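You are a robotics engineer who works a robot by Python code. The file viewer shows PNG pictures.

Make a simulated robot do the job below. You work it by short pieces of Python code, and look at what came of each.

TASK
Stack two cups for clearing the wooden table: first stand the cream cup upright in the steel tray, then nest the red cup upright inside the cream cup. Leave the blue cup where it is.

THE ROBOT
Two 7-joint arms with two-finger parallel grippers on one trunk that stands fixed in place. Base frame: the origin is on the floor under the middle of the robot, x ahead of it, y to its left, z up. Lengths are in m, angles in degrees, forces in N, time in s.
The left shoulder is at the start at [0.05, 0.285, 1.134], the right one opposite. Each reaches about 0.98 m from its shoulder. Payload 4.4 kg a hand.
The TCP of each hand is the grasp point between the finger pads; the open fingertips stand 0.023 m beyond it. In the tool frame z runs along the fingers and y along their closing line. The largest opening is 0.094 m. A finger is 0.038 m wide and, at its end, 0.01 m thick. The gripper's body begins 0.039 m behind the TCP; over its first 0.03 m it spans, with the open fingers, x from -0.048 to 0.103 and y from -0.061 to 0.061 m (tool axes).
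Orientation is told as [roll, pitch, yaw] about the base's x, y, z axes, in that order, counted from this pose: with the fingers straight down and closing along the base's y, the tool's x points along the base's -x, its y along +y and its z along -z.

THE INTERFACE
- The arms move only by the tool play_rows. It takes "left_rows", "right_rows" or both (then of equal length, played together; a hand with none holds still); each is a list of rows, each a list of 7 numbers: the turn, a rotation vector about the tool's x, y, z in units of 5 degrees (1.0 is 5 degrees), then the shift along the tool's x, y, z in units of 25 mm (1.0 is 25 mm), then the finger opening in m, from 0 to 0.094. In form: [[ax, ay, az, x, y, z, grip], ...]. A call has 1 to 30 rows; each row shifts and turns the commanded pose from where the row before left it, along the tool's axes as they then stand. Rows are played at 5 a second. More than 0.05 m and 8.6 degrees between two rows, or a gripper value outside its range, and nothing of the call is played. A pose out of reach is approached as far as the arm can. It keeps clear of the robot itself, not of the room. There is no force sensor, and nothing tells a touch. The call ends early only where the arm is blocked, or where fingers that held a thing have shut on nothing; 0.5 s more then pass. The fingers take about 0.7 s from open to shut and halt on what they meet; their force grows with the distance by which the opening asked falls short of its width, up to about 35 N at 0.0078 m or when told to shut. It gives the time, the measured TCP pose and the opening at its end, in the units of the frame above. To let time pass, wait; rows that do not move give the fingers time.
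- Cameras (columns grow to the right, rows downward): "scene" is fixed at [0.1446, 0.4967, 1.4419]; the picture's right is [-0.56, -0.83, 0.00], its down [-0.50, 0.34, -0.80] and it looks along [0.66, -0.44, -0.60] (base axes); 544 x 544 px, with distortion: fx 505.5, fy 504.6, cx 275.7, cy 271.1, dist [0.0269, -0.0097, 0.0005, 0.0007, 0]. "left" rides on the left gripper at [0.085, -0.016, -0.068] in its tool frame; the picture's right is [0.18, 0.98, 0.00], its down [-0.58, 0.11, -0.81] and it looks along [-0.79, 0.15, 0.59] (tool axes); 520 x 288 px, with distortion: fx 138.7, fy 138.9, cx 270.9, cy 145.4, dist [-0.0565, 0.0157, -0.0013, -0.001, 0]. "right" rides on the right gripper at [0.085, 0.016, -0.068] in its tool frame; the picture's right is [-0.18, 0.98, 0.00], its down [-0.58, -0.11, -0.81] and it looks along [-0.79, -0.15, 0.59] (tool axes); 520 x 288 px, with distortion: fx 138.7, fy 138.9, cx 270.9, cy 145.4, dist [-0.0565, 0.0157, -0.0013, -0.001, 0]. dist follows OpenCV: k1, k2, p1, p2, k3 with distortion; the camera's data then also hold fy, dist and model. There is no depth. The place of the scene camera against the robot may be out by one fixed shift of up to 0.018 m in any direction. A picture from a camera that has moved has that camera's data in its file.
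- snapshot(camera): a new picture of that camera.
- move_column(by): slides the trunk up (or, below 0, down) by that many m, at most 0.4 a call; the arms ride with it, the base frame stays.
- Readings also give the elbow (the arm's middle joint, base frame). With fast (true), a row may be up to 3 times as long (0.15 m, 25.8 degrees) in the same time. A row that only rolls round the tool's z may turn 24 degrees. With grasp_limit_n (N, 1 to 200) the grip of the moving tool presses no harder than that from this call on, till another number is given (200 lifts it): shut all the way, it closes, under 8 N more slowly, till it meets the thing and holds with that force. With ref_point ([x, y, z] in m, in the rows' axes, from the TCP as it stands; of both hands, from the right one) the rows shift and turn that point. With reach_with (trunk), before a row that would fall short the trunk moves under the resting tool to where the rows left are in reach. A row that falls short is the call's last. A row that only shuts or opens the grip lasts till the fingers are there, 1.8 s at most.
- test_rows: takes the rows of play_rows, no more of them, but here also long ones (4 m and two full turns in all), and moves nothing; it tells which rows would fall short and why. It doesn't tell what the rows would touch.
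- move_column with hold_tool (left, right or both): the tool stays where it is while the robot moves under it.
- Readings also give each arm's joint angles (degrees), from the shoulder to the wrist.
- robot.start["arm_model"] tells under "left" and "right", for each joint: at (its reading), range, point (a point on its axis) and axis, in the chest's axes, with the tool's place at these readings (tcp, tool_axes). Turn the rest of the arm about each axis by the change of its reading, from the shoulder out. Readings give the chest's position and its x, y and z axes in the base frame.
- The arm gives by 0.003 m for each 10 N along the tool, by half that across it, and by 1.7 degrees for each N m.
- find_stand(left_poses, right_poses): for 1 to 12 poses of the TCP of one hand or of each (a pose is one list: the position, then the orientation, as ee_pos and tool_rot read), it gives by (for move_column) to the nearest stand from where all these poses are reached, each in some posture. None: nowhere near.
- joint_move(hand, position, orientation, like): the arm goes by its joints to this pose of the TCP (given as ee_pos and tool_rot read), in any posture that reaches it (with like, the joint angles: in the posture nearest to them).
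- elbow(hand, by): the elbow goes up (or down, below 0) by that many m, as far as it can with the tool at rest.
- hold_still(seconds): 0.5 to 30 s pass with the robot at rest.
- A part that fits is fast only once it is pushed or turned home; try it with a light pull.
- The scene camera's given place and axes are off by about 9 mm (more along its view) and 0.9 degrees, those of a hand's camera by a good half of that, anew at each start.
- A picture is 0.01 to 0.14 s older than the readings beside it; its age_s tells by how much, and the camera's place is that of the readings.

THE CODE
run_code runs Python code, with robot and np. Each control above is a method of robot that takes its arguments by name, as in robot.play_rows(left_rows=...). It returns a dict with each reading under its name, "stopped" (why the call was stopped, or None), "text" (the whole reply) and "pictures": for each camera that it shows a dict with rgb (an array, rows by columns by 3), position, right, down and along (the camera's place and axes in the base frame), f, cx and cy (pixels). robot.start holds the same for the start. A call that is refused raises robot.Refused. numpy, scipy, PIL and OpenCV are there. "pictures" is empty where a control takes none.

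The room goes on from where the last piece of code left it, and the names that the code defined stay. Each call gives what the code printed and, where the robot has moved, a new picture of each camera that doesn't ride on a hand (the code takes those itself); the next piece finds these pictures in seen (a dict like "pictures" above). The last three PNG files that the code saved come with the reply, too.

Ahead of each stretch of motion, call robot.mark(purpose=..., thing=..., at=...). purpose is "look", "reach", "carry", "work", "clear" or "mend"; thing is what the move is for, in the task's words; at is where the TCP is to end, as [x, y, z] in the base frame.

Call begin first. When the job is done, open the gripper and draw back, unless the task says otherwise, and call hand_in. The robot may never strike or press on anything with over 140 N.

Request:
begin()

```text
The code runs in /workdir/runs/start0.
clock: 0.0
left_ee_pos: [0.5673, 0.4594, 1.1714]
left_tool_rot: [0.0, 0.1, 0.0]
left_width: 0.0939
left_joint angles: [95.6, 62.4, -69.4, 95.4, 95.4, -115.2, 34.7]
left_elbow: [0.2587, 0.6471, 1.1623]
right_ee_pos: [0.4995, -0.1095, 1.1168]
right_tool_rot: [0.0, 0.0, 0.0]
right_width: 0.094
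right_joint angles: [85.5, 28.2, -63.6, 110.0, -85.3, 114.1, -98.1]
right_elbow: [0.4295, -0.4669, 1.112]
trunk travel left (down, up): [-0.214, 0.35]
chest position: [-0.0013, 0.0005, 1.1347]
chest axes: [[1.0, 0.0, 0.0], [0.0, 1.0, 0.0], [0.0, 0.0, 1.0]]
at 0 s; pictures: scene
```

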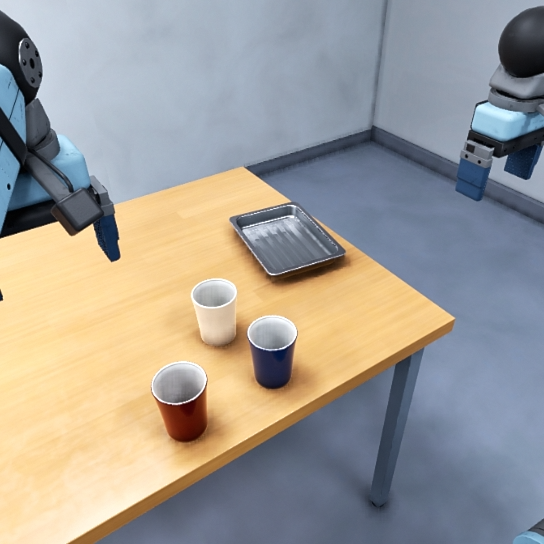

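```python
from PIL import Image
import cv2
print(robot.start.keys())
for k,v in robot.start.items():
    if k not in ('pictures','text'): print(k,v)
P={}
for c in ['scene','left','right']:
    r=robot.snapshot(camera=c)
    p=r['pictures'][c]; P[c]=p
    print(c,{k:v for k,v in p.items() if k!='rgb'})
    im=Image.fromarray(p['rgb']); im=im.resize((im.width*2,im.height*2),Image.LANCZOS); im.save(f'{c}0.png')
```

```text
dict_keys(['stopped', 'text', 'clock', 'left_ee_pos', 'left_tool_rot', 'left_width', 'left_joint angles', 'left_elbow', 'right_ee_pos', 'right_tool_rot', 'right_width', 'right_joint angles', 'right_elbow', 'trunk travel left (down, up)', 'chest position', 'chest axes', 'pictures', 'arm_model'])
stopped None
clock 0.0
left_ee_pos [0.5673, 0.4594, 1.1714]
left_tool_rot [0.0, 0.1, 0.0]
left_width 0.0939
left_joint angles [95.6, 62.4, -69.4, 95.4, 95.4, -115.2, 34.7]
left_elbow [0.2587, 0.6471, 1.1623]
right_ee_pos [0.4995, -0.1095, 1.1168]
right_tool_rot [0.0, 0.0, 0.0]
right_width 0.094
right_joint angles [85.5, 28.2, -63.6, 110.0, -85.3, 114.1, -98.1]
right_elbow [0.4295, -0.4669, 1.112]
trunk travel left (down, up) [-0.214, 0.35]
chest position [-0.0013, 0.0005, 1.1347]
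chest axes [[1.0, 0.0, 0.0], [0.0, 1.0, 0.0], [0.0, 0.0, 1.0]]
arm_model {'left': {'at': [95.6, 62.45, -69.39, 95.39, 95.43, -115.17, 34.66], 'range': [[-66.0, 170.0], [-23.0, 147.0], [-147.0, 147.0], [2.0, 144.0], [-164.0, 164.0], [-115.0, 115.0], [-172.0, 172.0]], 'point': [[0.05, 0.2094, 0.0], [0.05, 0.285, 0.0], [0.108, 0.3967, 0.0057], [0.2592, 0.6487, 0.0276], [0.3651, 0.5997, 0.0837], [0.5677, 0.4598, 0.1994], [0.5677, 0.4598, 0.1444]], 'axis': [[0.0, -1.0, 0.0], [-0.0976, 0.0, 0.9952], [-0.4603, -0.8866, -0.0451], [0.402, -0.1629, -0.901], [-0.7448, 0.5143, -0.4252], [-0.5683, -0.8228, 0.0001], [0.0001, 0.0001, 1.0]], 'slides': [False, False, False, False, False, False, False], 'tcp': [0.5677, 0.4598, 0.0374], 'tool_axes': [[-1.0, -0.0006, 0.0001], [-0.0006, 1.0, -0.0001], [-0.0001, -0.0001, -1.0]]}, 'right': {'at': [85.5, 28.17, -63.65, 110.0, -85.28, 114.1, -98.1], 'range': [[-66.0, 170.0], [-23.0, 147.0], [-147.0, 147.0], [2.0, 144.0], [-164.0, 164.0], [-115.0, 115.0], [-172.0, 172.0]], 'point': [[0.05, -0.2094, 0.0], [0.05, -0.285, 0.0], [0.1607, -0.3445, -0.0087], [0.4282, -0.4675, -0.0209], [0.4643, -0.3553, 0.0329], [0.4993, -0.1095, 0.144], [0.4993, -0.1095, 0.089]], 'axis': [[0.0, -1.0, 0.0], [-0.0784, 0.0, -0.9969], [0.8788, -0.4721, -0.0691], [-0.1386, -0.3913, 0.9098], [0.1285, 0.9037, 0.4083], [-0.99, 0.1407, 0.0001], [-0.0001, 0.0, -1.0]], 'slides': [False, False, False, False, False, False, False], 'tcp': [0.4993, -0.1095, -0.018], 'tool_axes': [[-1.0, -0.0001, 0.0001], [-0.0001, 1.0, 0.0], [-0.0001, 0.0, -1.0]]}}
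scene {'position': array([0.1446, 0.4967, 1.4419]), 'right': array([-0.5575, -0.8302,  0.    ]), 'down': array([-0.5008,  0.3363, -0.7976]), 'along': array([ 0.6621, -0.4446, -0.6032]), 'f': 505.5, 'cx': 275.7, 'cy': 271.1, 'fy': 504.6, 'dist': array([ 0.0269, -0.0097,  0.0005,  0.0007,  0.    ]), 'model': 'radial', 'age_s': 0.027}
left {'position': array([0.481 , 0.4449, 1.2402]), 'right': array([-1.842e-01,  9.829e-01,  4.000e-04]), 'down': array([0.5819, 0.1087, 0.8059]), 'along': array([ 0.7921,  0.1487, -0.592 ]), 'f': 138.7, 'cx': 270.9, 'cy': 145.4, 'fy': 138.9, 'dist': array([-0.0565,  0.0157, -0.0013, -0.001 ,  0.    ]), 'model': 'radial', 'age_s': 0.041}
right {'position': array([ 0.4129, -0.0937,  1.1845]), 'right': array([ 1.837e-01,  9.830e-01, -3.000e-04]), 'down': array([ 0.5818, -0.1084,  0.8061]), 'along': array([ 0.7924, -0.1481, -0.5918]), 'f': 138.7, 'cx': 270.9, 'cy': 145.4, 'fy': 138.9, 'dist': array([-0.0565,  0.0157, -0.0013, -0.001 ,  0.    ]), 'model': 'radial', 'age_s': 0.05}
at 0 s; pictures: scene0.png, left0.png, right0.png
```

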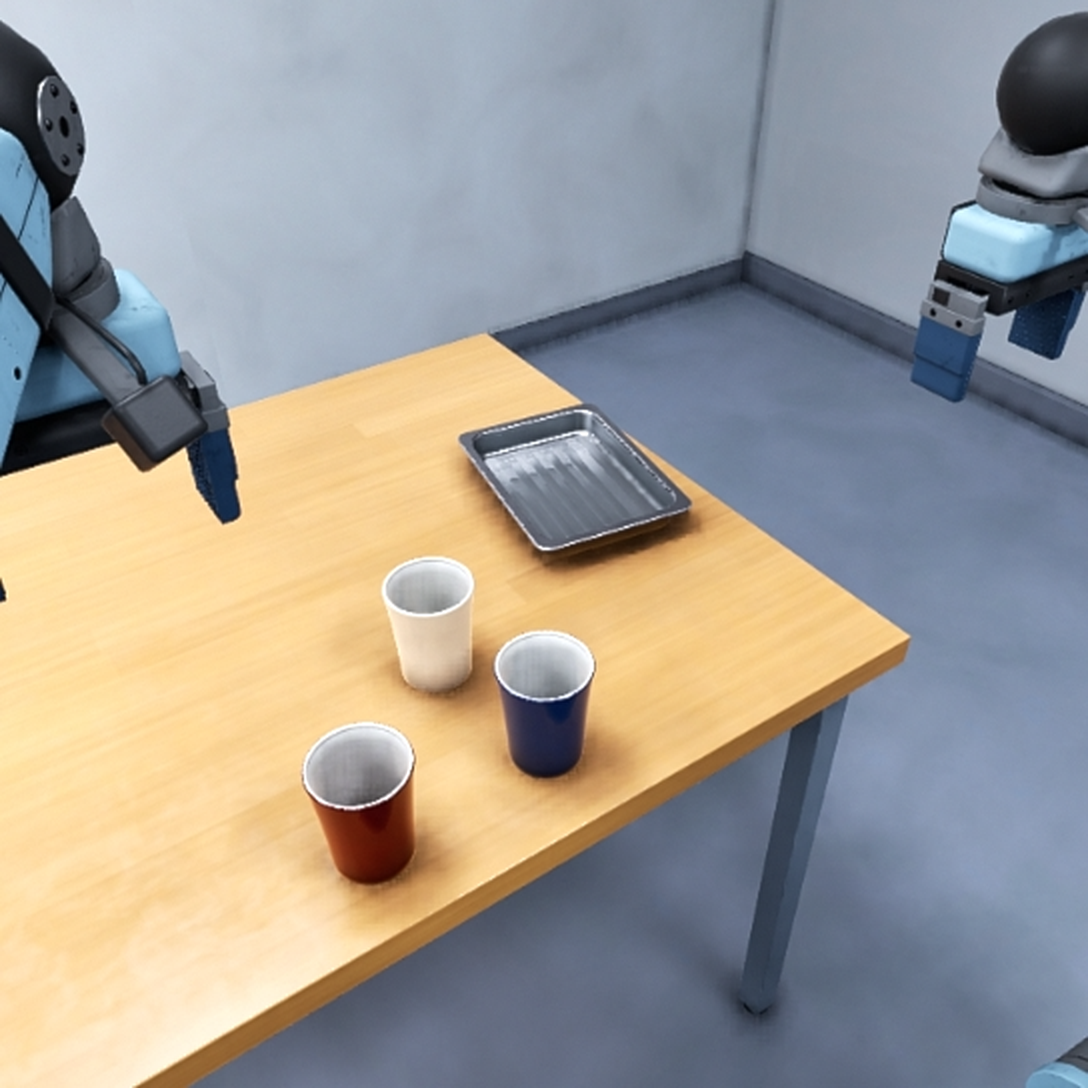

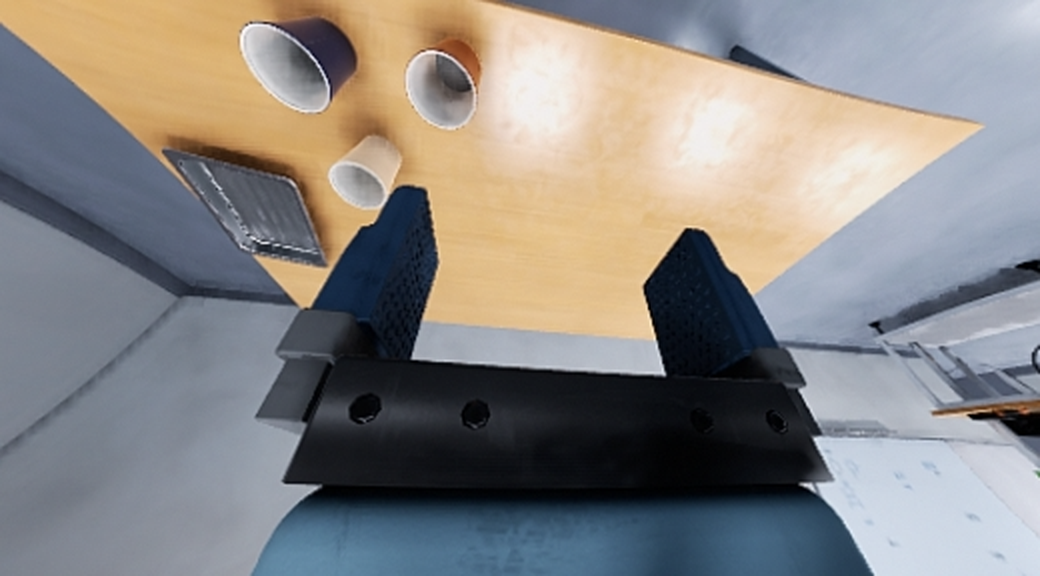

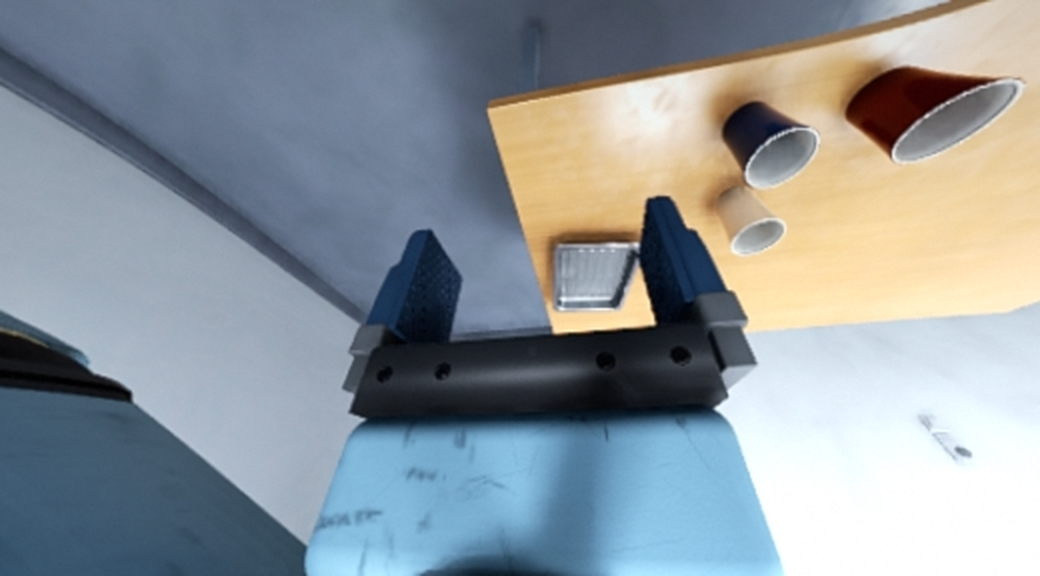

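```python
def crop(p,x0,y0,x1,y1,s,name,grid=10):
    im=Image.fromarray(p['rgb'][y0:y1,x0:x1]).resize(((x1-x0)*s,(y1-y0)*s),Image.BICUBIC)
    a=np.array(im)
    if grid:
        for x in range((x0//grid+1)*grid,x1,grid):
            X=int((x-x0+.5)*s); cv2.line(a,(X,0),(X,8),(0,255,0),1); cv2.putText(a,str(x),(X-12,20),0,.35,(0,160,0),1)
        for y in range((y0//grid+1)*grid,y1,grid):
            Y=int((y-y0+.5)*s); cv2.line(a,(0,Y),(8,Y),(0,255,0),1); cv2.putText(a,str(y),(10,Y+4),0,.35,(0,160,0),1)
    Image.fromarray(a).save(name); return a
crop(P['scene'],135,265,315,455,6,'a.png');
crop(P['left'],70,0,260,140,6,'b.png');
crop(P['right'],265,20,520,165,5,'c.png');
```

```text
at 0 s; pictures: a.png, b.png, c.png
```

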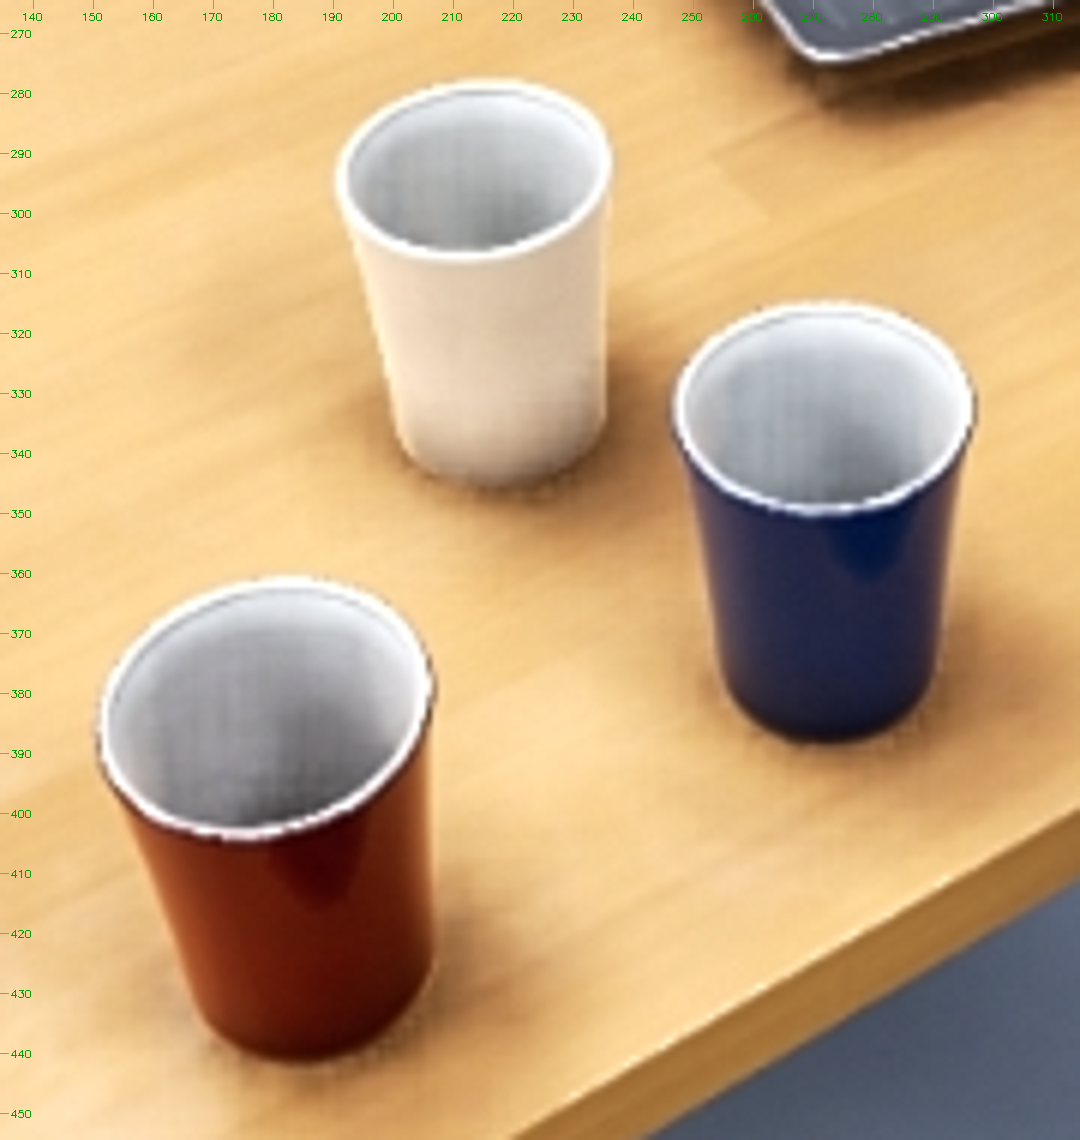

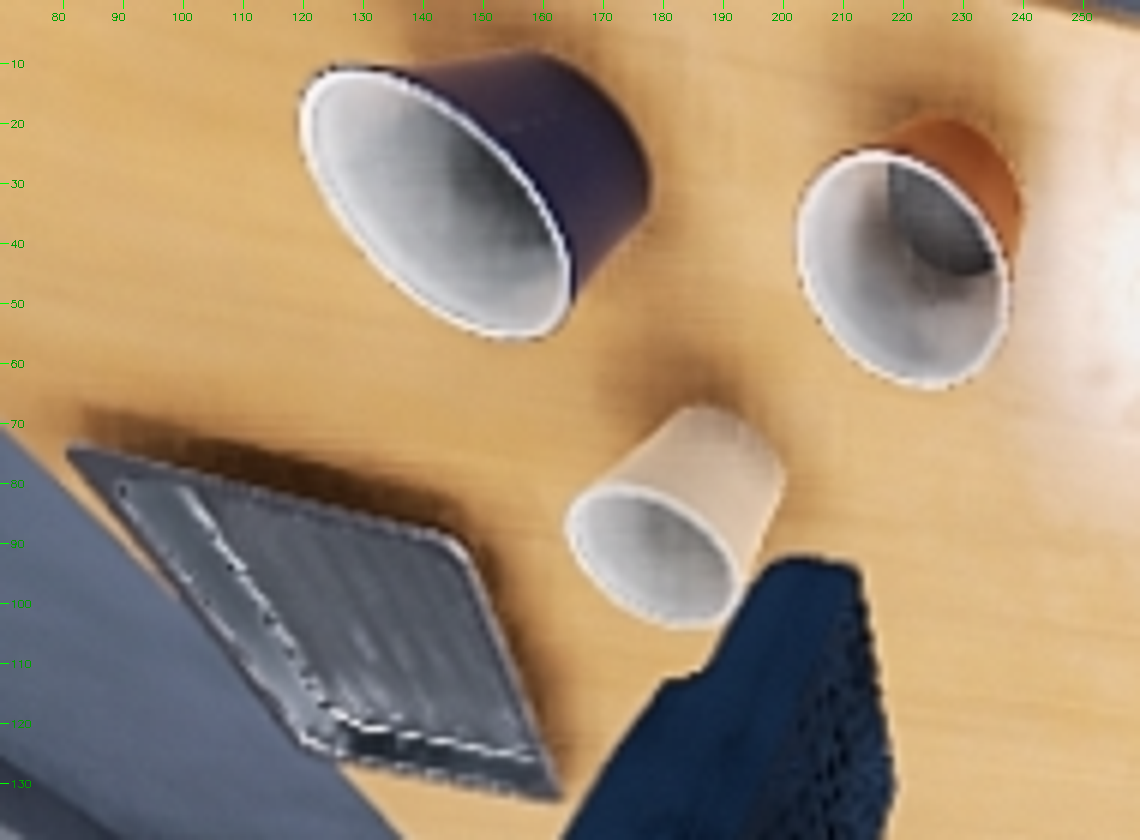

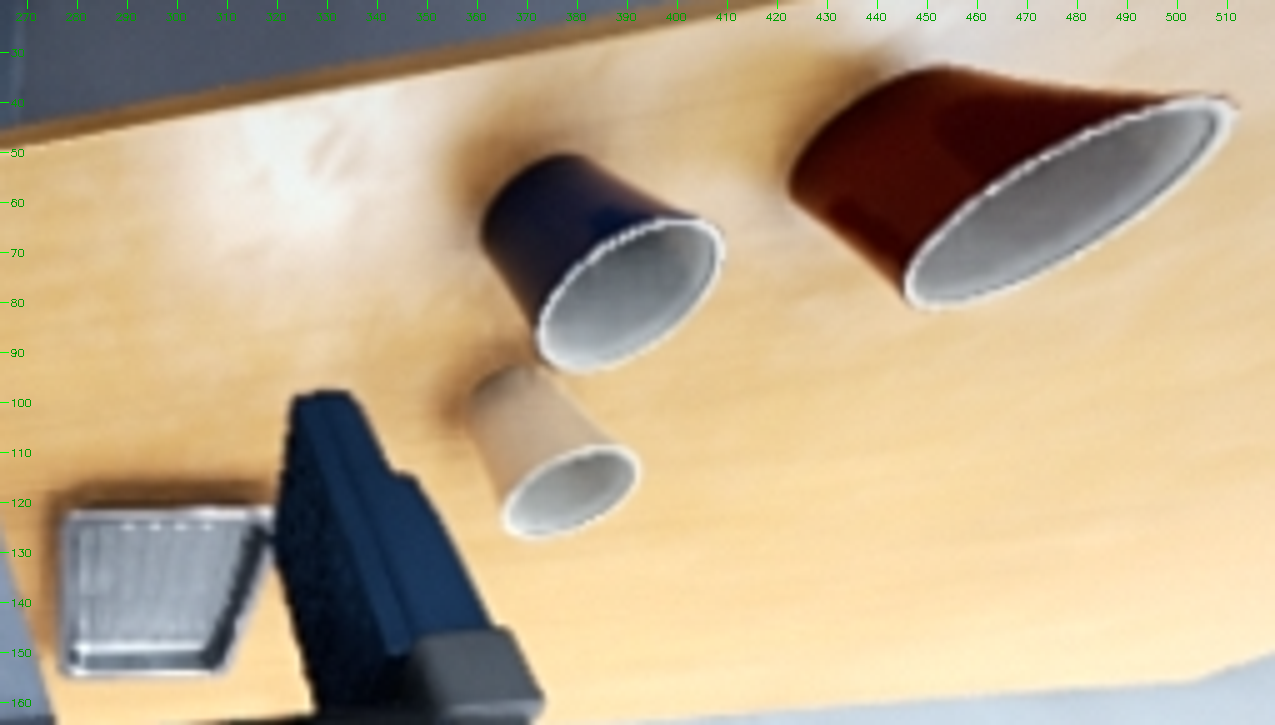

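```python
from scipy.optimize import least_squares
from scipy.spatial.transform import Rotation as Rot
from scipy.ndimage import map_coordinates
def Kof(p): return np.array([[p['f'],0,p['cx']],[0,p['fy'],p['cy']],[0,0,1]])
def Rof(p):
    R=np.array([p['right'],p['down'],p['along']],float).T
    u,_,vt=np.linalg.svd(R); return u@vt
def pose(p,c=None):
    R=Rof(p); t=np.array(p['position'],float)
    if c is not None:
        t=t+R@c[:3]; R=R@Rot.from_rotvec(c[3:]).as_matrix()
    return R,t
def proj(p,X,c=None):
    R,t=pose(p,c); Y=(np.atleast_2d(X)-t)@R
    x=Y[:,0]/Y[:,2]; y=Y[:,1]/Y[:,2]; k1,k2,p1,p2,k3=p['dist']; r2=x*x+y*y
    d=1+k1*r2+k2*r2*r2+k3*r2**3
    xd=x*d+2*p1*x*y+p2*(r2+2*x*x); yd=y*d+p1*(r2+2*y*y)+2*p2*x*y
    return np.c_[xd*p['f']+p['cx'],yd*p['fy']+p['cy']]
def ray(p,uv,c=None):
    uv=np.atleast_2d(np.array(uv,float))
    n=cv2.undistortPointsIter(uv[:,None,:],Kof(p),np.array(p['dist'],float),None,None,(3,100,1e-9))[:,0]
    R,t=pose(p,c); d=np.c_[n,np.ones(len(n))]@R.T
    return t,d/np.linalg.norm(d,axis=1)[:,None]
def onz(p,uv,z,c=None):
    t,d=ray(p,uv,c); return t+d*((z-t[2])/d[:,2])[:,None]
def tri(obs):
    A=np.zeros((3,3));b=np.zeros(3)
    for p,uv,*c in obs:
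        t,d=ray(p,uv,*c);d=d[0];M=np.eye(3)-np.outer(d,d);A+=M;b+=M@t
    X=np.linalg.solve(A,b)
    return X,[ (proj(p,X,*c)[0]-uv).round(1) for p,uv,*c in obs]
S,L,Rr=P['scene'],P['left'],P['right']
np.set_printoptions(precision=4,suppress=True)
print('cream',tri([(S,(213.5,293)),(L,(178.5,92)),(Rr,(379,118))]))
print('blue',tri([(S,(272,332.5)),(L,(143,34)),(Rr,(390.5,79))]))
print('red',tri([(S,(179,382.5)),(L,(220.5,44.5)),(Rr,(475,61))]))
print('table near corner',tri([(S,(454.5,319)),(Rr,(244,53.5))]))
print('table far corner',tri([(S,(242.5,166.5)),(Rr,(276.5,166.5))]))
print('tray near right',tri([(S,(346,252)),(Rr,(277,121.5)),(L,(80,73.5))]))
print('tray far right',tri([(S,(295,201)),(Rr,(276.5,154.5)),(L,(120,125.5))]))
print('tray far left',tri([(S,(228,217.5)),(Rr,(310,154.5)),(L,(164,133))]))
print('tray near left',tri([(S,(270.5,276.5)),(L,(146,88))]))
```

```text
cream (array([0.7789, 0.2011, 0.8559]), [array([1.7, 6.2]), array([-0.8,  1.8]), array([0.5, 1.7])])
blue (array([0.6346, 0.1704, 0.8587]), [array([2.3, 6.2]), array([-1.,  4.]), array([1.3, 0.7])])
red (array([0.6277, 0.3416, 0.8543]), [array([0.9, 7.4]), array([-2.4,  3.7]), array([2.9, 0.2])])
table near corner (array([ 0.5452, -0.1872,  0.7844]), [array([2.2, 1.3]), array([1.1, 1.8])])
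table far corner (array([ 1.3983, -0.2311,  0.7107]), [array([ 3.2, 13. ]), array([0.3, 5.3])])
tray near right (array([ 0.8099, -0.1412,  0.7894]), [array([1.5, 6.8]), array([0.5, 3.3]), array([-1.8,  0.2])])
tray far right (array([ 1.0637, -0.1838,  0.7857]), [array([1. , 6.1]), array([0., 3.]), array([-0.2, -0.2])])
tray far left (array([ 1.0947, -0.0006,  0.7823]), [array([0.4, 6.3]), array([0. , 2.2]), array([-0.7,  0.5])])
tray near left (array([0.8112, 0.065 , 0.8173]), [array([-1.4,  4.2]), array([-2.3,  1.6])])
at 0 s; pictures: none, as the robot has not moved
```

```python
crop(S,440,90,544,210,9,'a.png');
crop(S,0,160,130,310,7,'b.png');
crop(S,215,155,470,340,4,'c.png');
```

```text
at 0 s; pictures: a.png, b.png, c.png
```

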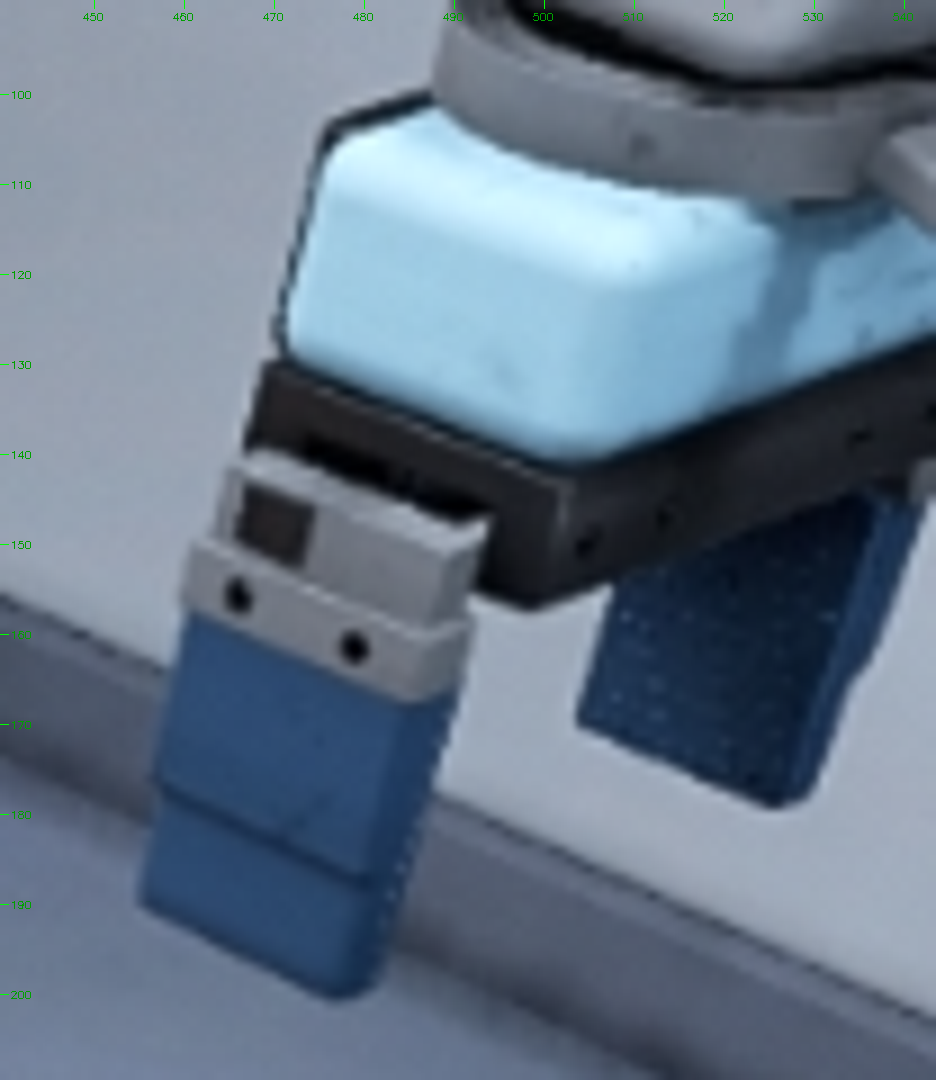

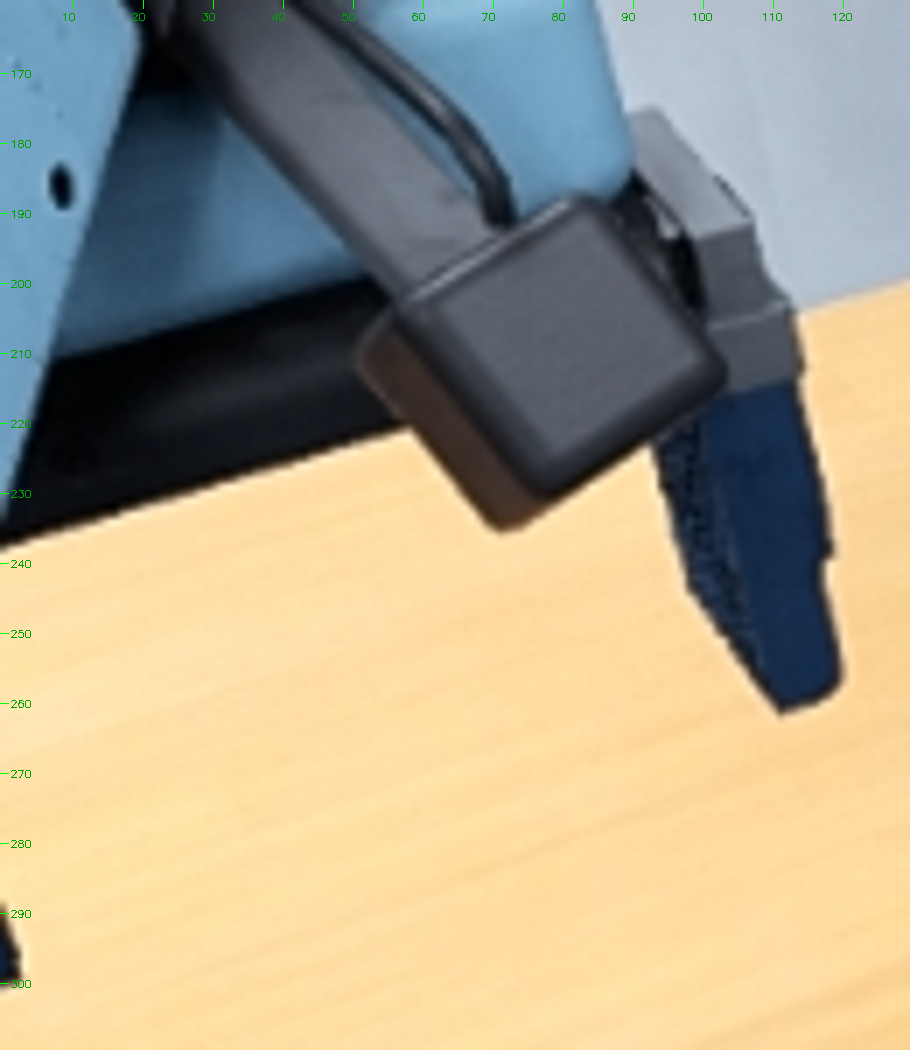

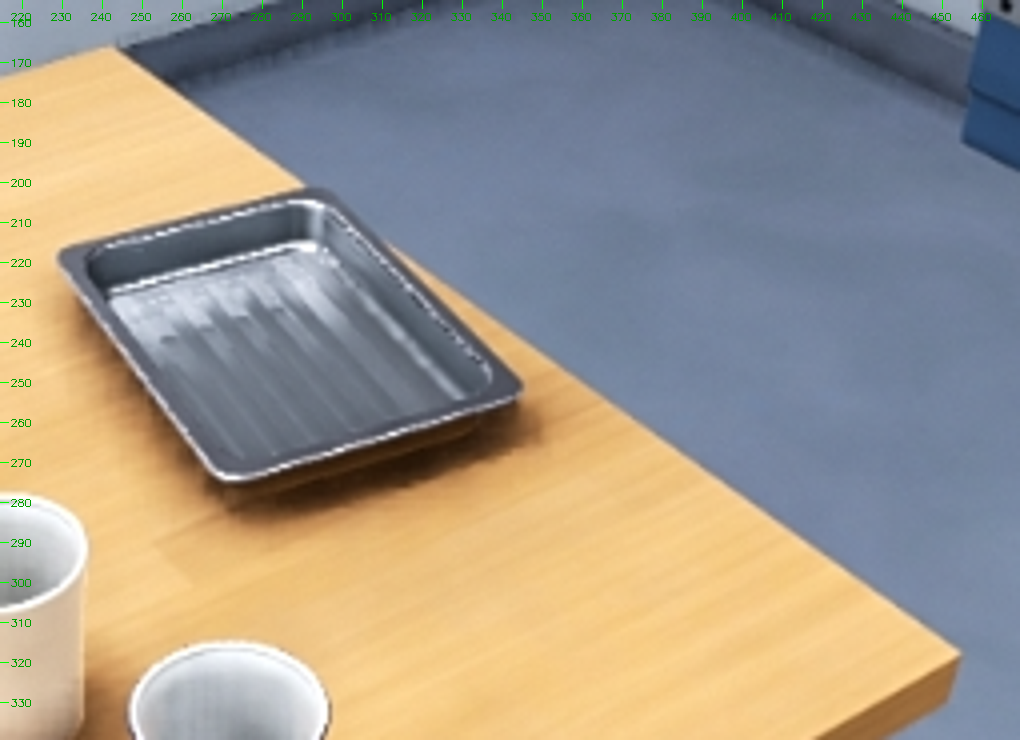

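```python
R0=np.diag([-1.,1,-1])
def toolR(rpy): return Rot.from_euler('xyz',rpy,degrees=True).as_matrix()@R0
st=robot.start
for h in ['left','right']:
    T=np.array(st[h+'_ee_pos']);R=toolR(st[h+'_tool_rot'])
    for y in (-.057,-.047,.047,.057):
        for x in (-.019,.019):
            X=T+R@np.array([x,y,.023])
            print(h,x,y,proj(S,X)[0].round(1),proj(P[h],X)[0].round(1))
crop(L,130,80,430,250,4,'a.png');crop(Rr,160,80,400,220,5,'b.png');
```

```text
left -0.019 -0.057 [109.4 252.6] [207.  127.2]
left 0.019 -0.057 [122.9 271.3] [198.1  92.3]
left -0.019 -0.047 [ 99.6 255.7] [217.7 128.5]
left 0.019 -0.047 [112.7 274.9] [211.9  94.3]
left -0.019 0.047 [ -2.3 288.9] [309.4 139.7]
left 0.019 0.047 [  6.3 311.8] [327.2 112.3]
left -0.019 0.057 [-14.3 292.8] [318.1 140.7]
left 0.019 0.057 [ -6.3 316.1] [337.7 114.1]
right -0.019 -0.057 [507.1 181.6] [222.4 141.9]
right 0.019 -0.057 [530.1 191.8] [202.3 115.3]
right -0.019 -0.047 [502.8 183.4] [231.  140.8]
right 0.019 -0.047 [525.8 193.7] [212.8 113.6]
right -0.019 0.047 [459.6 201.1] [322.8 129.8]
right 0.019 0.047 [482.4 212.6] [328.2  95.8]
right -0.019 0.057 [454.7 203.1] [333.4 128.5]
right 0.019 0.057 [477.5 214.7] [341.9  93.9]
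at 0 s; pictures: a.png, b.png
```

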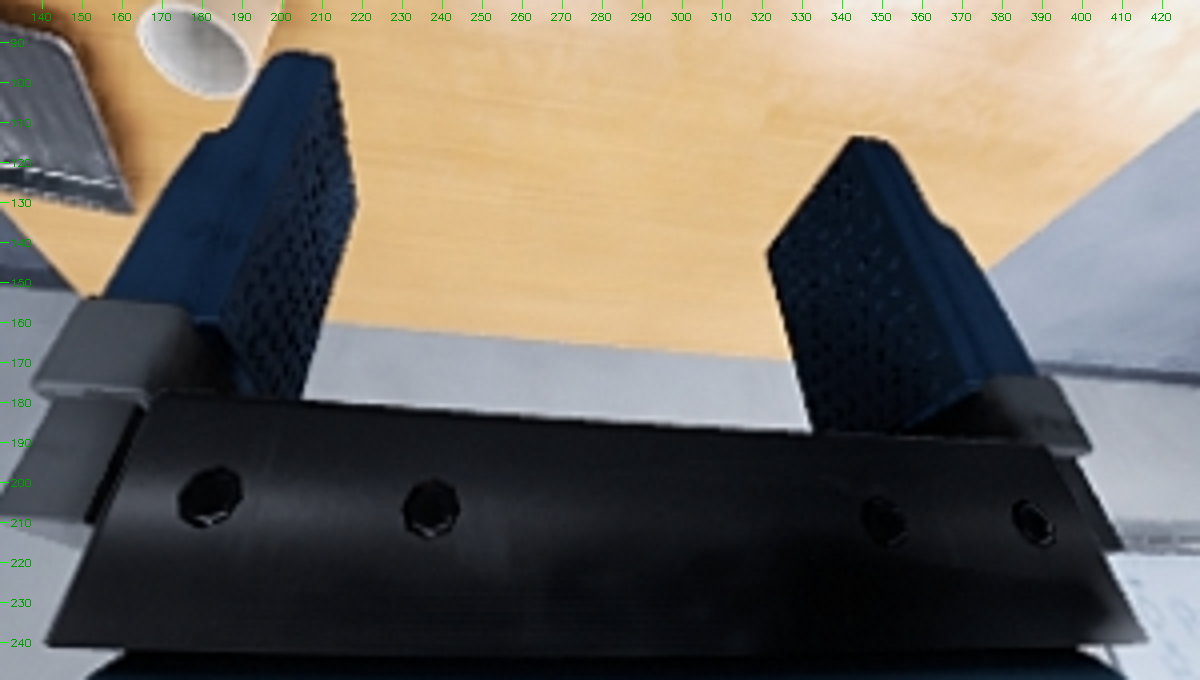

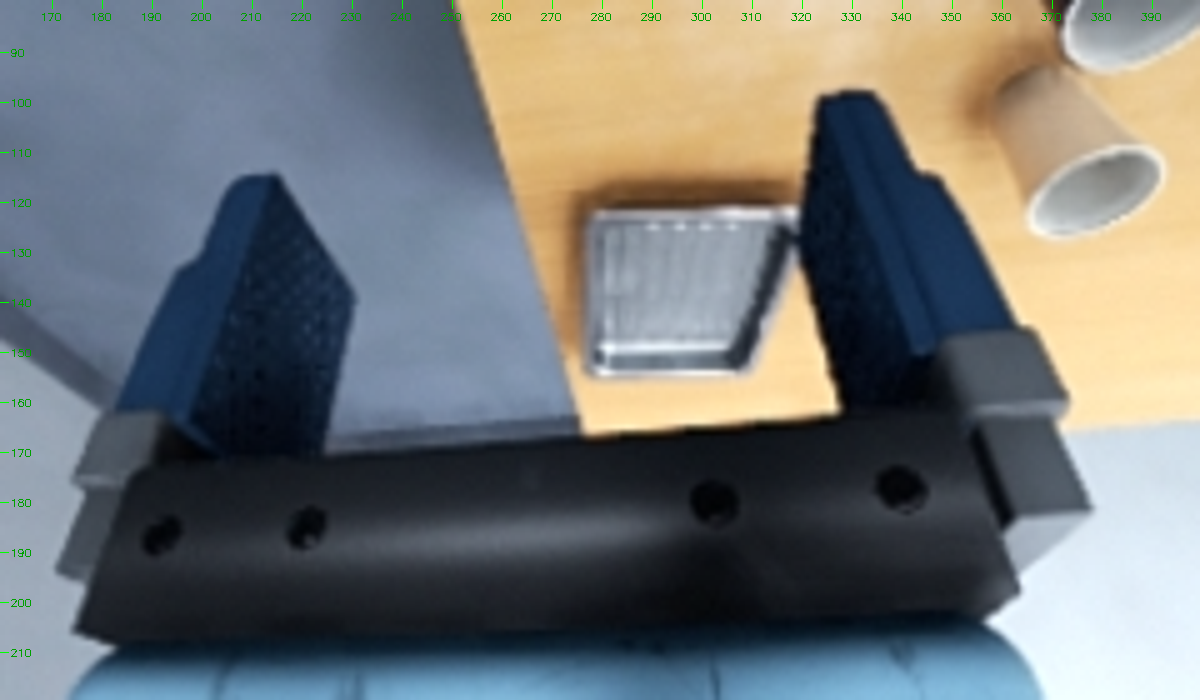

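```python
def samp(img,uv):
    return np.stack([map_coordinates(img[...,k].astype(float),[uv[...,1],uv[...,0]],order=3,mode='nearest') for k in range(3)],-1)
def ridge_ell(p,pts,w=2.0,n=48,skip=None):
    pts=np.array(pts,np.float32)
    for it in range(3):
        (cx,cy),(a,b),ang=cv2.fitEllipse(pts.astype(np.float32)); th=np.linspace(0,2*np.pi,n,endpoint=False); A=np.radians(ang)
        M=np.array([[np.cos(A),-np.sin(A)],[np.sin(A),np.cos(A)]])
        e=np.c_[a/2*np.cos(th),b/2*np.sin(th)]@M.T+[cx,cy]; nn=np.c_[np.cos(th)/a,np.sin(th)/b]@M.T; nn/=np.linalg.norm(nn,axis=1)[:,None]
        s=np.linspace(-w,w,41); v=samp(p['rgb'],e[:,None]+s[None,:,None]*nn[:,None]); v=v[...,1]+v[...,2]
        pts=e+s[v.argmax(1)][:,None]*nn; w=1.3
    return pts
def cz(pts,x0,y0,s): return np.array(pts)/s+[x0-.5,y0-.5]
rims={}
rims['S','cream']=ridge_ell(S,cz([(340,185),(380,115),(480,82),(570,105),(608,160),(560,232),(460,258),(380,240)],135,265,6))
rims['S','blue']=ridge_ell(S,cz([(677,408),(720,335),(825,304),(930,337),(972,410),(930,480),(820,511),(720,482)],135,265,6))
rims['S','red']=ridge_ell(S,cz([(103,735),(160,625),(285,580),(390,612),(430,685),(375,785),(240,835),(140,805)],135,265,6))
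rims['L','blue']=ridge_ell(L,cz([(305,115),(350,72),(450,108),(530,190),(568,280),(520,333),(420,298),(340,212)],70,0,6))
rims['L','red']=ridge_ell(L,cz([(802,240),(825,175),(875,155),(960,200),(1005,295),(985,360),(930,383),(840,338)],70,0,6))
rims['L','cream']=ridge_ell(L,cz([(570,525),(585,497),(620,488),(700,520),(738,585),(690,625),(610,595)],70,0,6))
rims['R','cream']=ridge_ell(Rr,cz([(506,515),(535,472),(600,448),(636,470),(605,515),(540,535)],265,20,5))
rims['R','blue']=ridge_ell(Rr,cz([(540,335),(570,275),(630,232),(685,221),(720,250),(685,318),(630,358),(580,369)],265,20,5))
rims['R','red']=ridge_ell(Rr,cz([(910,285),(950,222),(1040,162),(1130,117),(1200,102),(1227,120),(1160,195),(1060,262),(945,303)],265,20,5))
def edge(p,a,b,w=4,n=14):
    # straight 3D line: interpolate rays
    t,d=ray(p,[a,b]); l=np.linspace(0,1,n)[:,None]; e=proj(p,t+d[0]*(1-l)+d[1]*l)
    tn=np.gradient(e,axis=0); nn=np.c_[-tn[:,1],tn[:,0]]; nn/=np.linalg.norm(nn,axis=1)[:,None]
    s=np.linspace(-w,w,81); v=samp(p['rgb'],e[:,None]+s[None,:,None]*nn[:,None])
    g=np.linalg.norm(np.gradient(v,axis=1),axis=2)
    return e+s[g.argmax(1)][:,None]*nn
edges={}
edges['S','near']=edge(S,(75,539),(445,322.5),2.5)
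edges['S','right']=np.r_[edge(S,(247,168.5),(286,197),2.5,5),edge(S,(350,242.5),(448,313),2.5,9)]
edges['S','far']=edge(S,(120,202),(235,167.5),2.5)
edges['L','right']=edge(L,(5,14),(78,78),3,8)
edges['L','far']=edge(L,(215,160),(324,169),2.5,10)
edges['L','left']=edge(L,(380,144),(484,66),3,10)
edges['R','right']=edge(Rr,(246,60),(274,160),3,10)
edges['R','far']=edge(Rr,(380,165),(490,156),3,10)
edges['R','near']=edge(Rr,(250,52.5),(420,21),2,12)
cams={'S':S,'L':L,'R':Rr}
for k,p in cams.items():
    s=3 if k!='S' else 2
    a=np.array(Image.fromarray(p['rgb']).resize((p['rgb'].shape[1]*s,p['rgb'].shape[0]*s),Image.BICUBIC))
    for (c,n),pts in list(rims.items())+list(edges.items()):
        if c==k:
            for u,v in pts: cv2.circle(a,(int((u+.5)*s),int((v+.5)*s)),1,(255,0,0),-1)
    Image.fromarray(a).save(k+'.png')
```

```text
at 0 s; pictures: S.png, L.png, R.png
```

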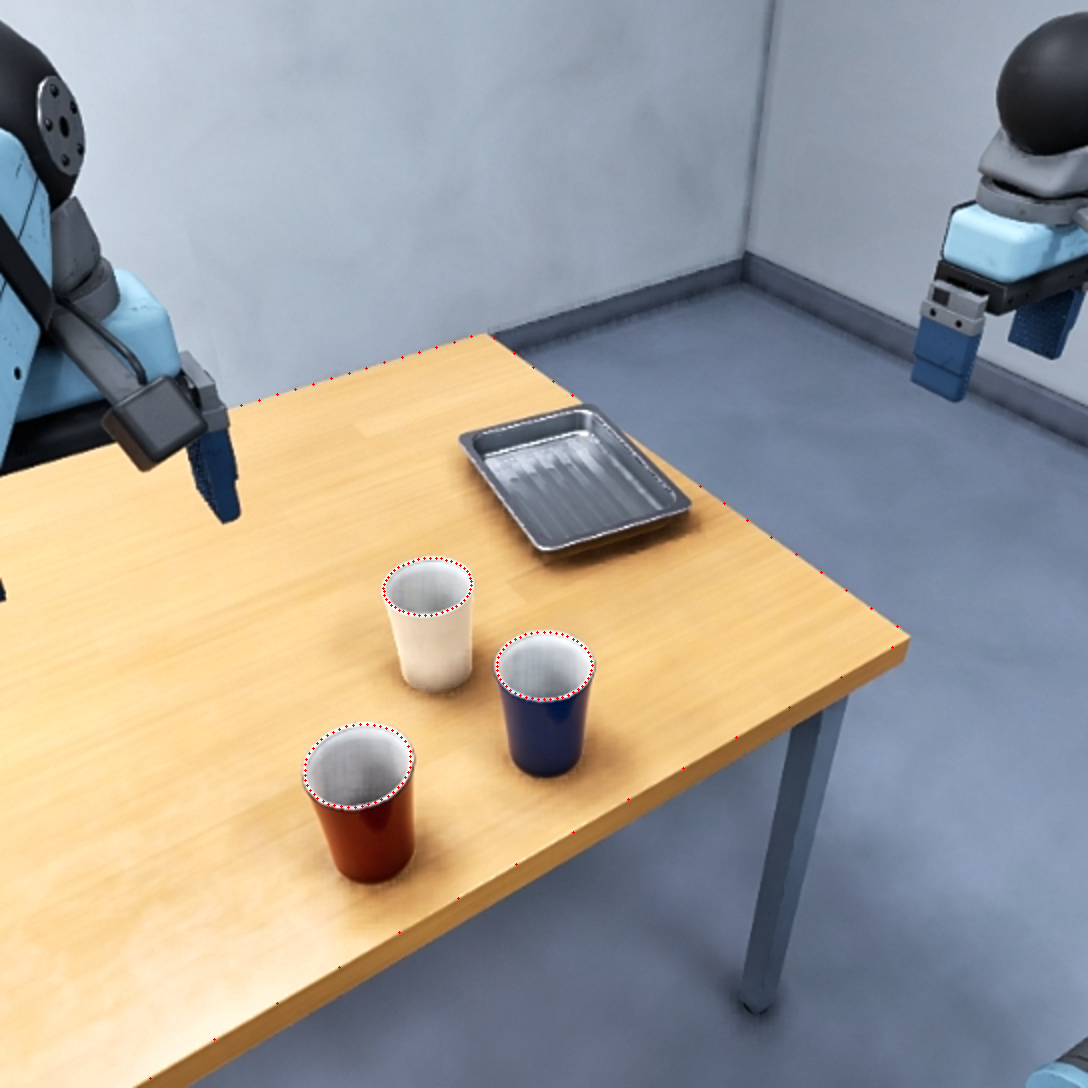

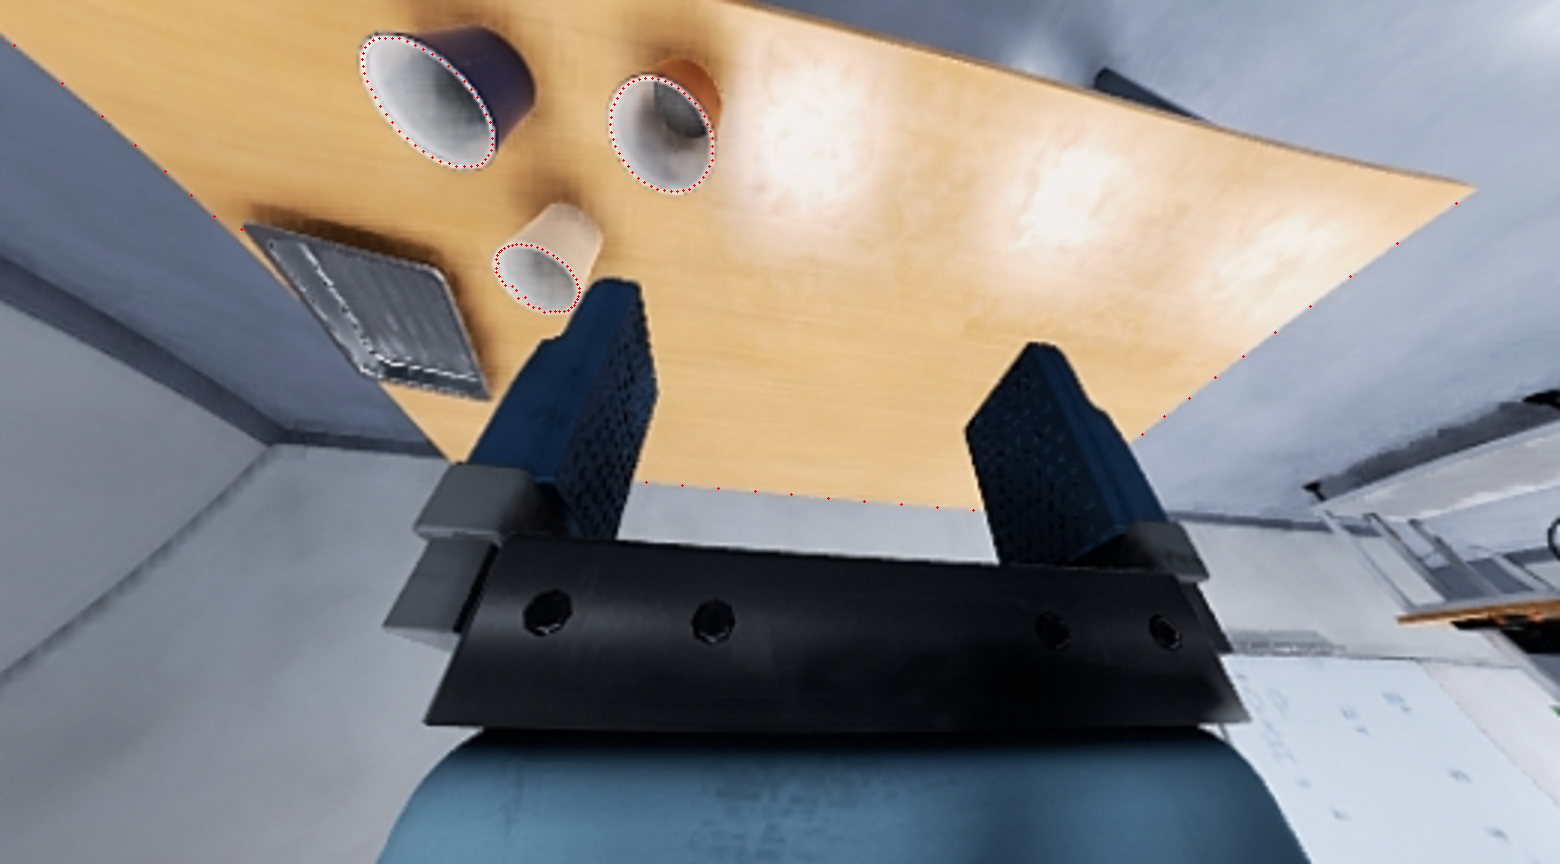

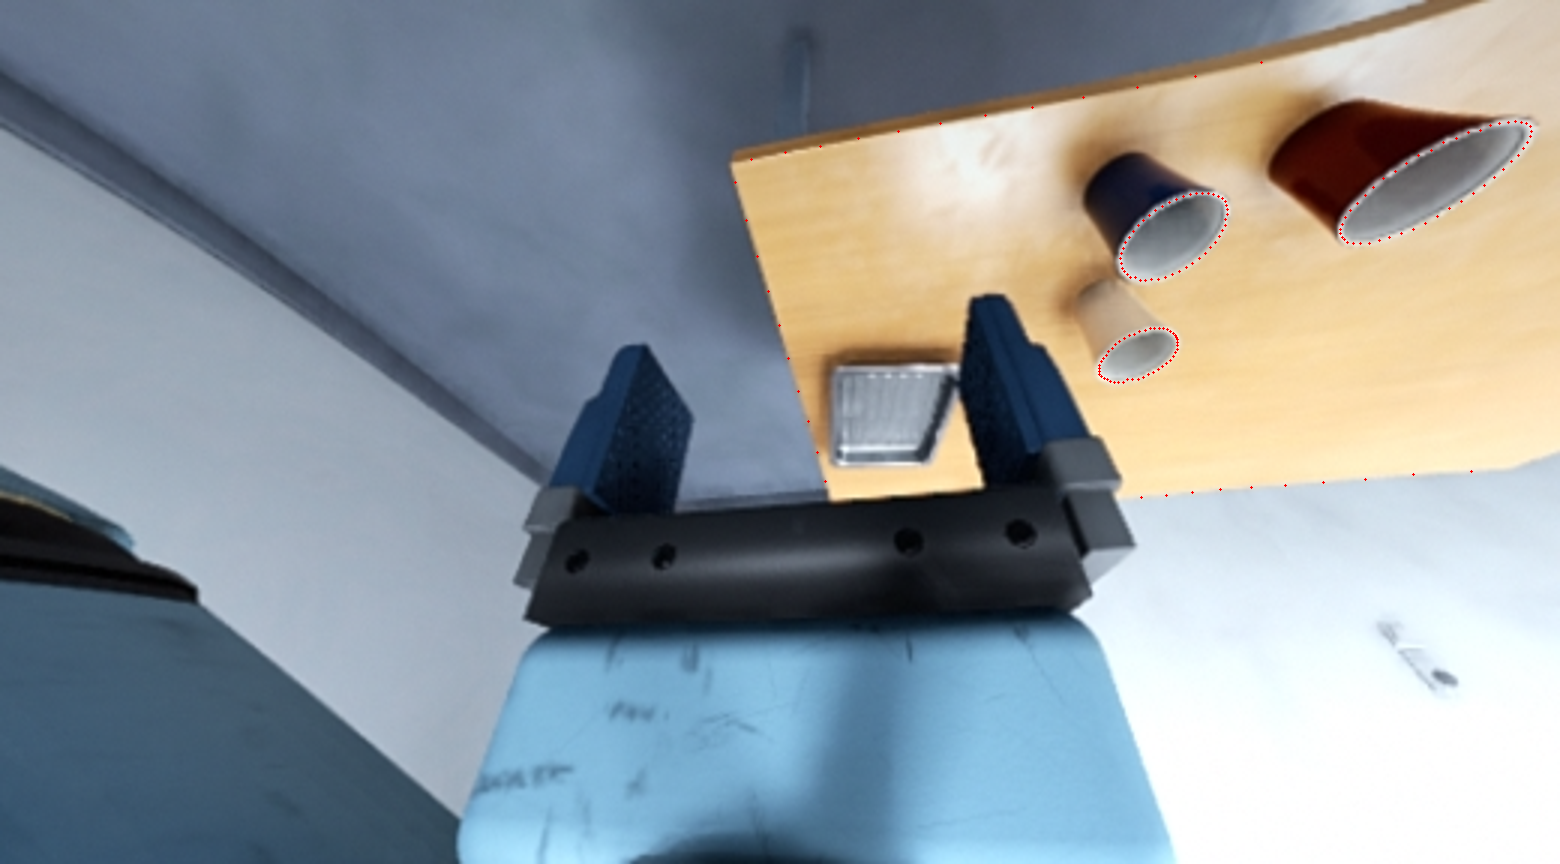

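```python
TH=np.linspace(0,2*np.pi,121)
def circ(c,r): return np.c_[c[0]+r*np.cos(TH),c[1]+r*np.sin(TH),np.full_like(TH,c[2])]
def sdist(pts,poly):
    a=poly[:-1];d=poly[1:]-a; L2=(d*d).sum(1)+1e-12
    w=pts[:,None]-a[None]; t=np.clip((w*d).sum(2)/L2,0,1); r=w-t[...,None]*d
    D=np.linalg.norm(r,axis=2); i=D.argmin(1); k=np.arange(len(pts))
    sg=np.sign(d[i,0]*r[k,i,1]-d[i,1]*r[k,i,0]); return D[k,i]*sg
def lined(p,c,pts,A,B):
    t,d=ray(p,pts,c); n=np.cross(A-t,B-t); n/=np.linalg.norm(n); return d@n*p['f']
TT={h:(np.array(st[h+'_ee_pos']),toolR(st[h+'_tool_rot'])) for h in ['left','right']}
fing=[('S','left',(-.019,-.047),(98,243.5)),('S','left',(.019,-.047),(111,261.5)),('S','left',(.019,.047),(2.5,300)),
('S','right',(-.019,-.047),(503.5,170)),('S','right',(.019,-.047),(526,179.7)),('S','right',(-.019,.056),(455,190)),('S','right',(.019,.056),(477.5,201)),
('L','left',(-.019,-.047),(218.7,130.5)),('L','left',(.019,-.047),(212.3,93.5)),('L','left',(-.019,.047),(321,142.5)),('L','left',(.019,.047),(343,113.3)),
('R','right',(-.019,-.047),(231,139)),('R','right',(.019,-.047),(215,114)),('R','right',(-.019,.047),(319.5,128)),('R','right',(.019,.047),(323.3,98.5))]
scr=[('L','left',[(182,203.5),(237.3,206.3),(350.5,209.5),(388,210)]),('R','right',[(192,186.5),(221,185),(302.5,180),(340,177)]),('S','right',[(543,135),(535.3,138),(513.3,147),(504.7,149.7)])]
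names=['cream','blue','red']
def unpack(x):
    return dict(C={'S':x[0:6],'L':x[6:12],'R':x[12:18]},cup={n:x[18+4*i:22+4*i] for i,n in enumerate(names)},tab=x[30:36],scr=x[36:40])
def res(x,det=False):
    u=unpack(x);C=u['C'];o={}
    o['pS']=C['S']/np.r_[.011,.011,.014,[np.radians(.7)]*3]
    for k in 'LR': o['p'+k]=C[k]/np.r_[.004,.004,.007,[np.radians(.45)]*3]
    for (k,n),pts in rims.items():
        c=u['cup'][n]; o[k+n]=sdist(pts,proj(cams[k],circ(c,c[3]),C[k]))/.7
    zt,yaw,xn,xf,yr,yl=u['tab']; M=Rot.from_euler('z',yaw).as_matrix()
    ln={'near':[(xn,yr),(xn,yl)],'far':[(xf,yr),(xf,yl)],'right':[(xn,yr),(xf,yr)],'left':[(xn,yl),(xf,yl)]}
    for (k,n),pts in edges.items():
        A,B=[M@np.r_[q,zt] for q in ln[n]]; o[k+n]=lined(cams[k],C[k],pts,A,B)/.7
    o['fing']=np.concatenate([(proj(cams[k],TT[h][0]+TT[h][1]@np.r_[q,.023],C[k])[0]-uv)/1.2 for k,h,q,uv in fing])
    sx,y1,y2,sz=u['scr']; Q=np.array([[sx,y,sz] for y in (-y1,-y2,y2,y1)])
    o['scr']=np.concatenate([((proj(cams[k],TT[h][0]+Q@TT[h][1].T,C[k])-uv)/1.2).ravel() for k,h,uv in scr])
    return o if det else np.concatenate(list(o.values()))
x0=np.r_[np.zeros(18),.779,.201,.856,.04,.635,.17,.856,.04,.628,.342,.856,.04,.75,0,.55,1.35,-.2,1.2,.025,.05,.027,-.05]
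sol=least_squares(res,x0,loss='soft_l1',x_scale=.01)
U=unpack(sol.x);print(U)
for k,v in res(sol.x,True).items(): print(k,np.sqrt((v**2).mean()).round(2), v.round(1) if k in('fing','scr','pS','pL','pR') else '')
cov=np.linalg.inv(sol.jac.T@sol.jac);print(unpack(np.sqrt(np.diag(cov))))
```

```text
{'C': {'S': array([ 0.0013,  0.0055,  0.0028, -0.0156, -0.0002,  0.0064]), 'L': array([-0.0064, -0.0031,  0.0138,  0.0069, -0.0039,  0.005 ]), 'R': array([ 0.001 ,  0.0012, -0.0076, -0.0024,  0.0023, -0.0103])}, 'cup': {'cream': array([0.7751, 0.2058, 0.8518, 0.0389]), 'blue': array([0.6339, 0.1753, 0.8524, 0.0385]), 'red': array([0.6264, 0.3445, 0.8517, 0.0387])}, 'tab': array([ 0.7446, -0.0001,  0.5527,  1.3648, -0.2043,  1.2009]), 'scr': array([ 0.0256,  0.0392,  0.0215, -0.0469])}
pS 0.61 [ 0.1  0.5  0.2 -1.3 -0.   0.5]
pL 1.19 [-1.6 -0.8  2.   0.9 -0.5  0.6]
pR 0.73 [ 0.3  0.3 -1.1 -0.3  0.3 -1.3]
Scream 0.17 
Sblue 0.16 
Sred 0.18 
Lblue 0.23 
Lred 0.21 
Lcream 0.61 
Rcream 0.4 
Rblue 0.27 
Rred 0.23 
Snear 0.17 
Sright 0.1 
Sfar 0.11 
Lright 0.73 
Lfar 0.23 
Lleft 0.06 
Rright 0.21 
Rfar 0.2 
Rnear 0.17 
fing 0.55 [-0.8 -0.1 -0.5  0.6  0.9 -0.5 -0.5 -0.3  0.1  0.   0.  -0.5  0.3 -0.1
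  0.7  0.7  0.7 -0.8 -0.4  0.4  0.3 -0.5  0.7  0.2  0.1 -0.6 -0.5  1.3
  0.  -0.5]
scr 0.24 [-0.2 -0.3 -0.1 -0.  -0.   0.2 -0.3  0.2  0.1 -0.3 -0.1 -0.1  0.   0.1
  0.   0.3  0.2  0.2 -0.3  0.3  0.5 -0.4  0.2  0.2]
{'C': {'S': array([0.0023, 0.0013, 0.0014, 0.0021, 0.0032, 0.0018]), 'L': array([0.0004, 0.0006, 0.0008, 0.003 , 0.0025, 0.0016]), 'R': array([0.0004, 0.0006, 0.001 , 0.0032, 0.0023, 0.0023])}, 'cup': {'cream': array([0.0017, 0.0008, 0.0016, 0.0002]), 'blue': array([0.0013, 0.0006, 0.0014, 0.0002]), 'red': array([0.0013, 0.0007, 0.0017, 0.0002])}, 'tab': array([0.0031, 0.0025, 0.0018, 0.0071, 0.0031, 0.0076]), 'scr': array([0.0009, 0.0007, 0.0004, 0.0007])}
at 0 s; pictures: none, as the robot has not moved
```

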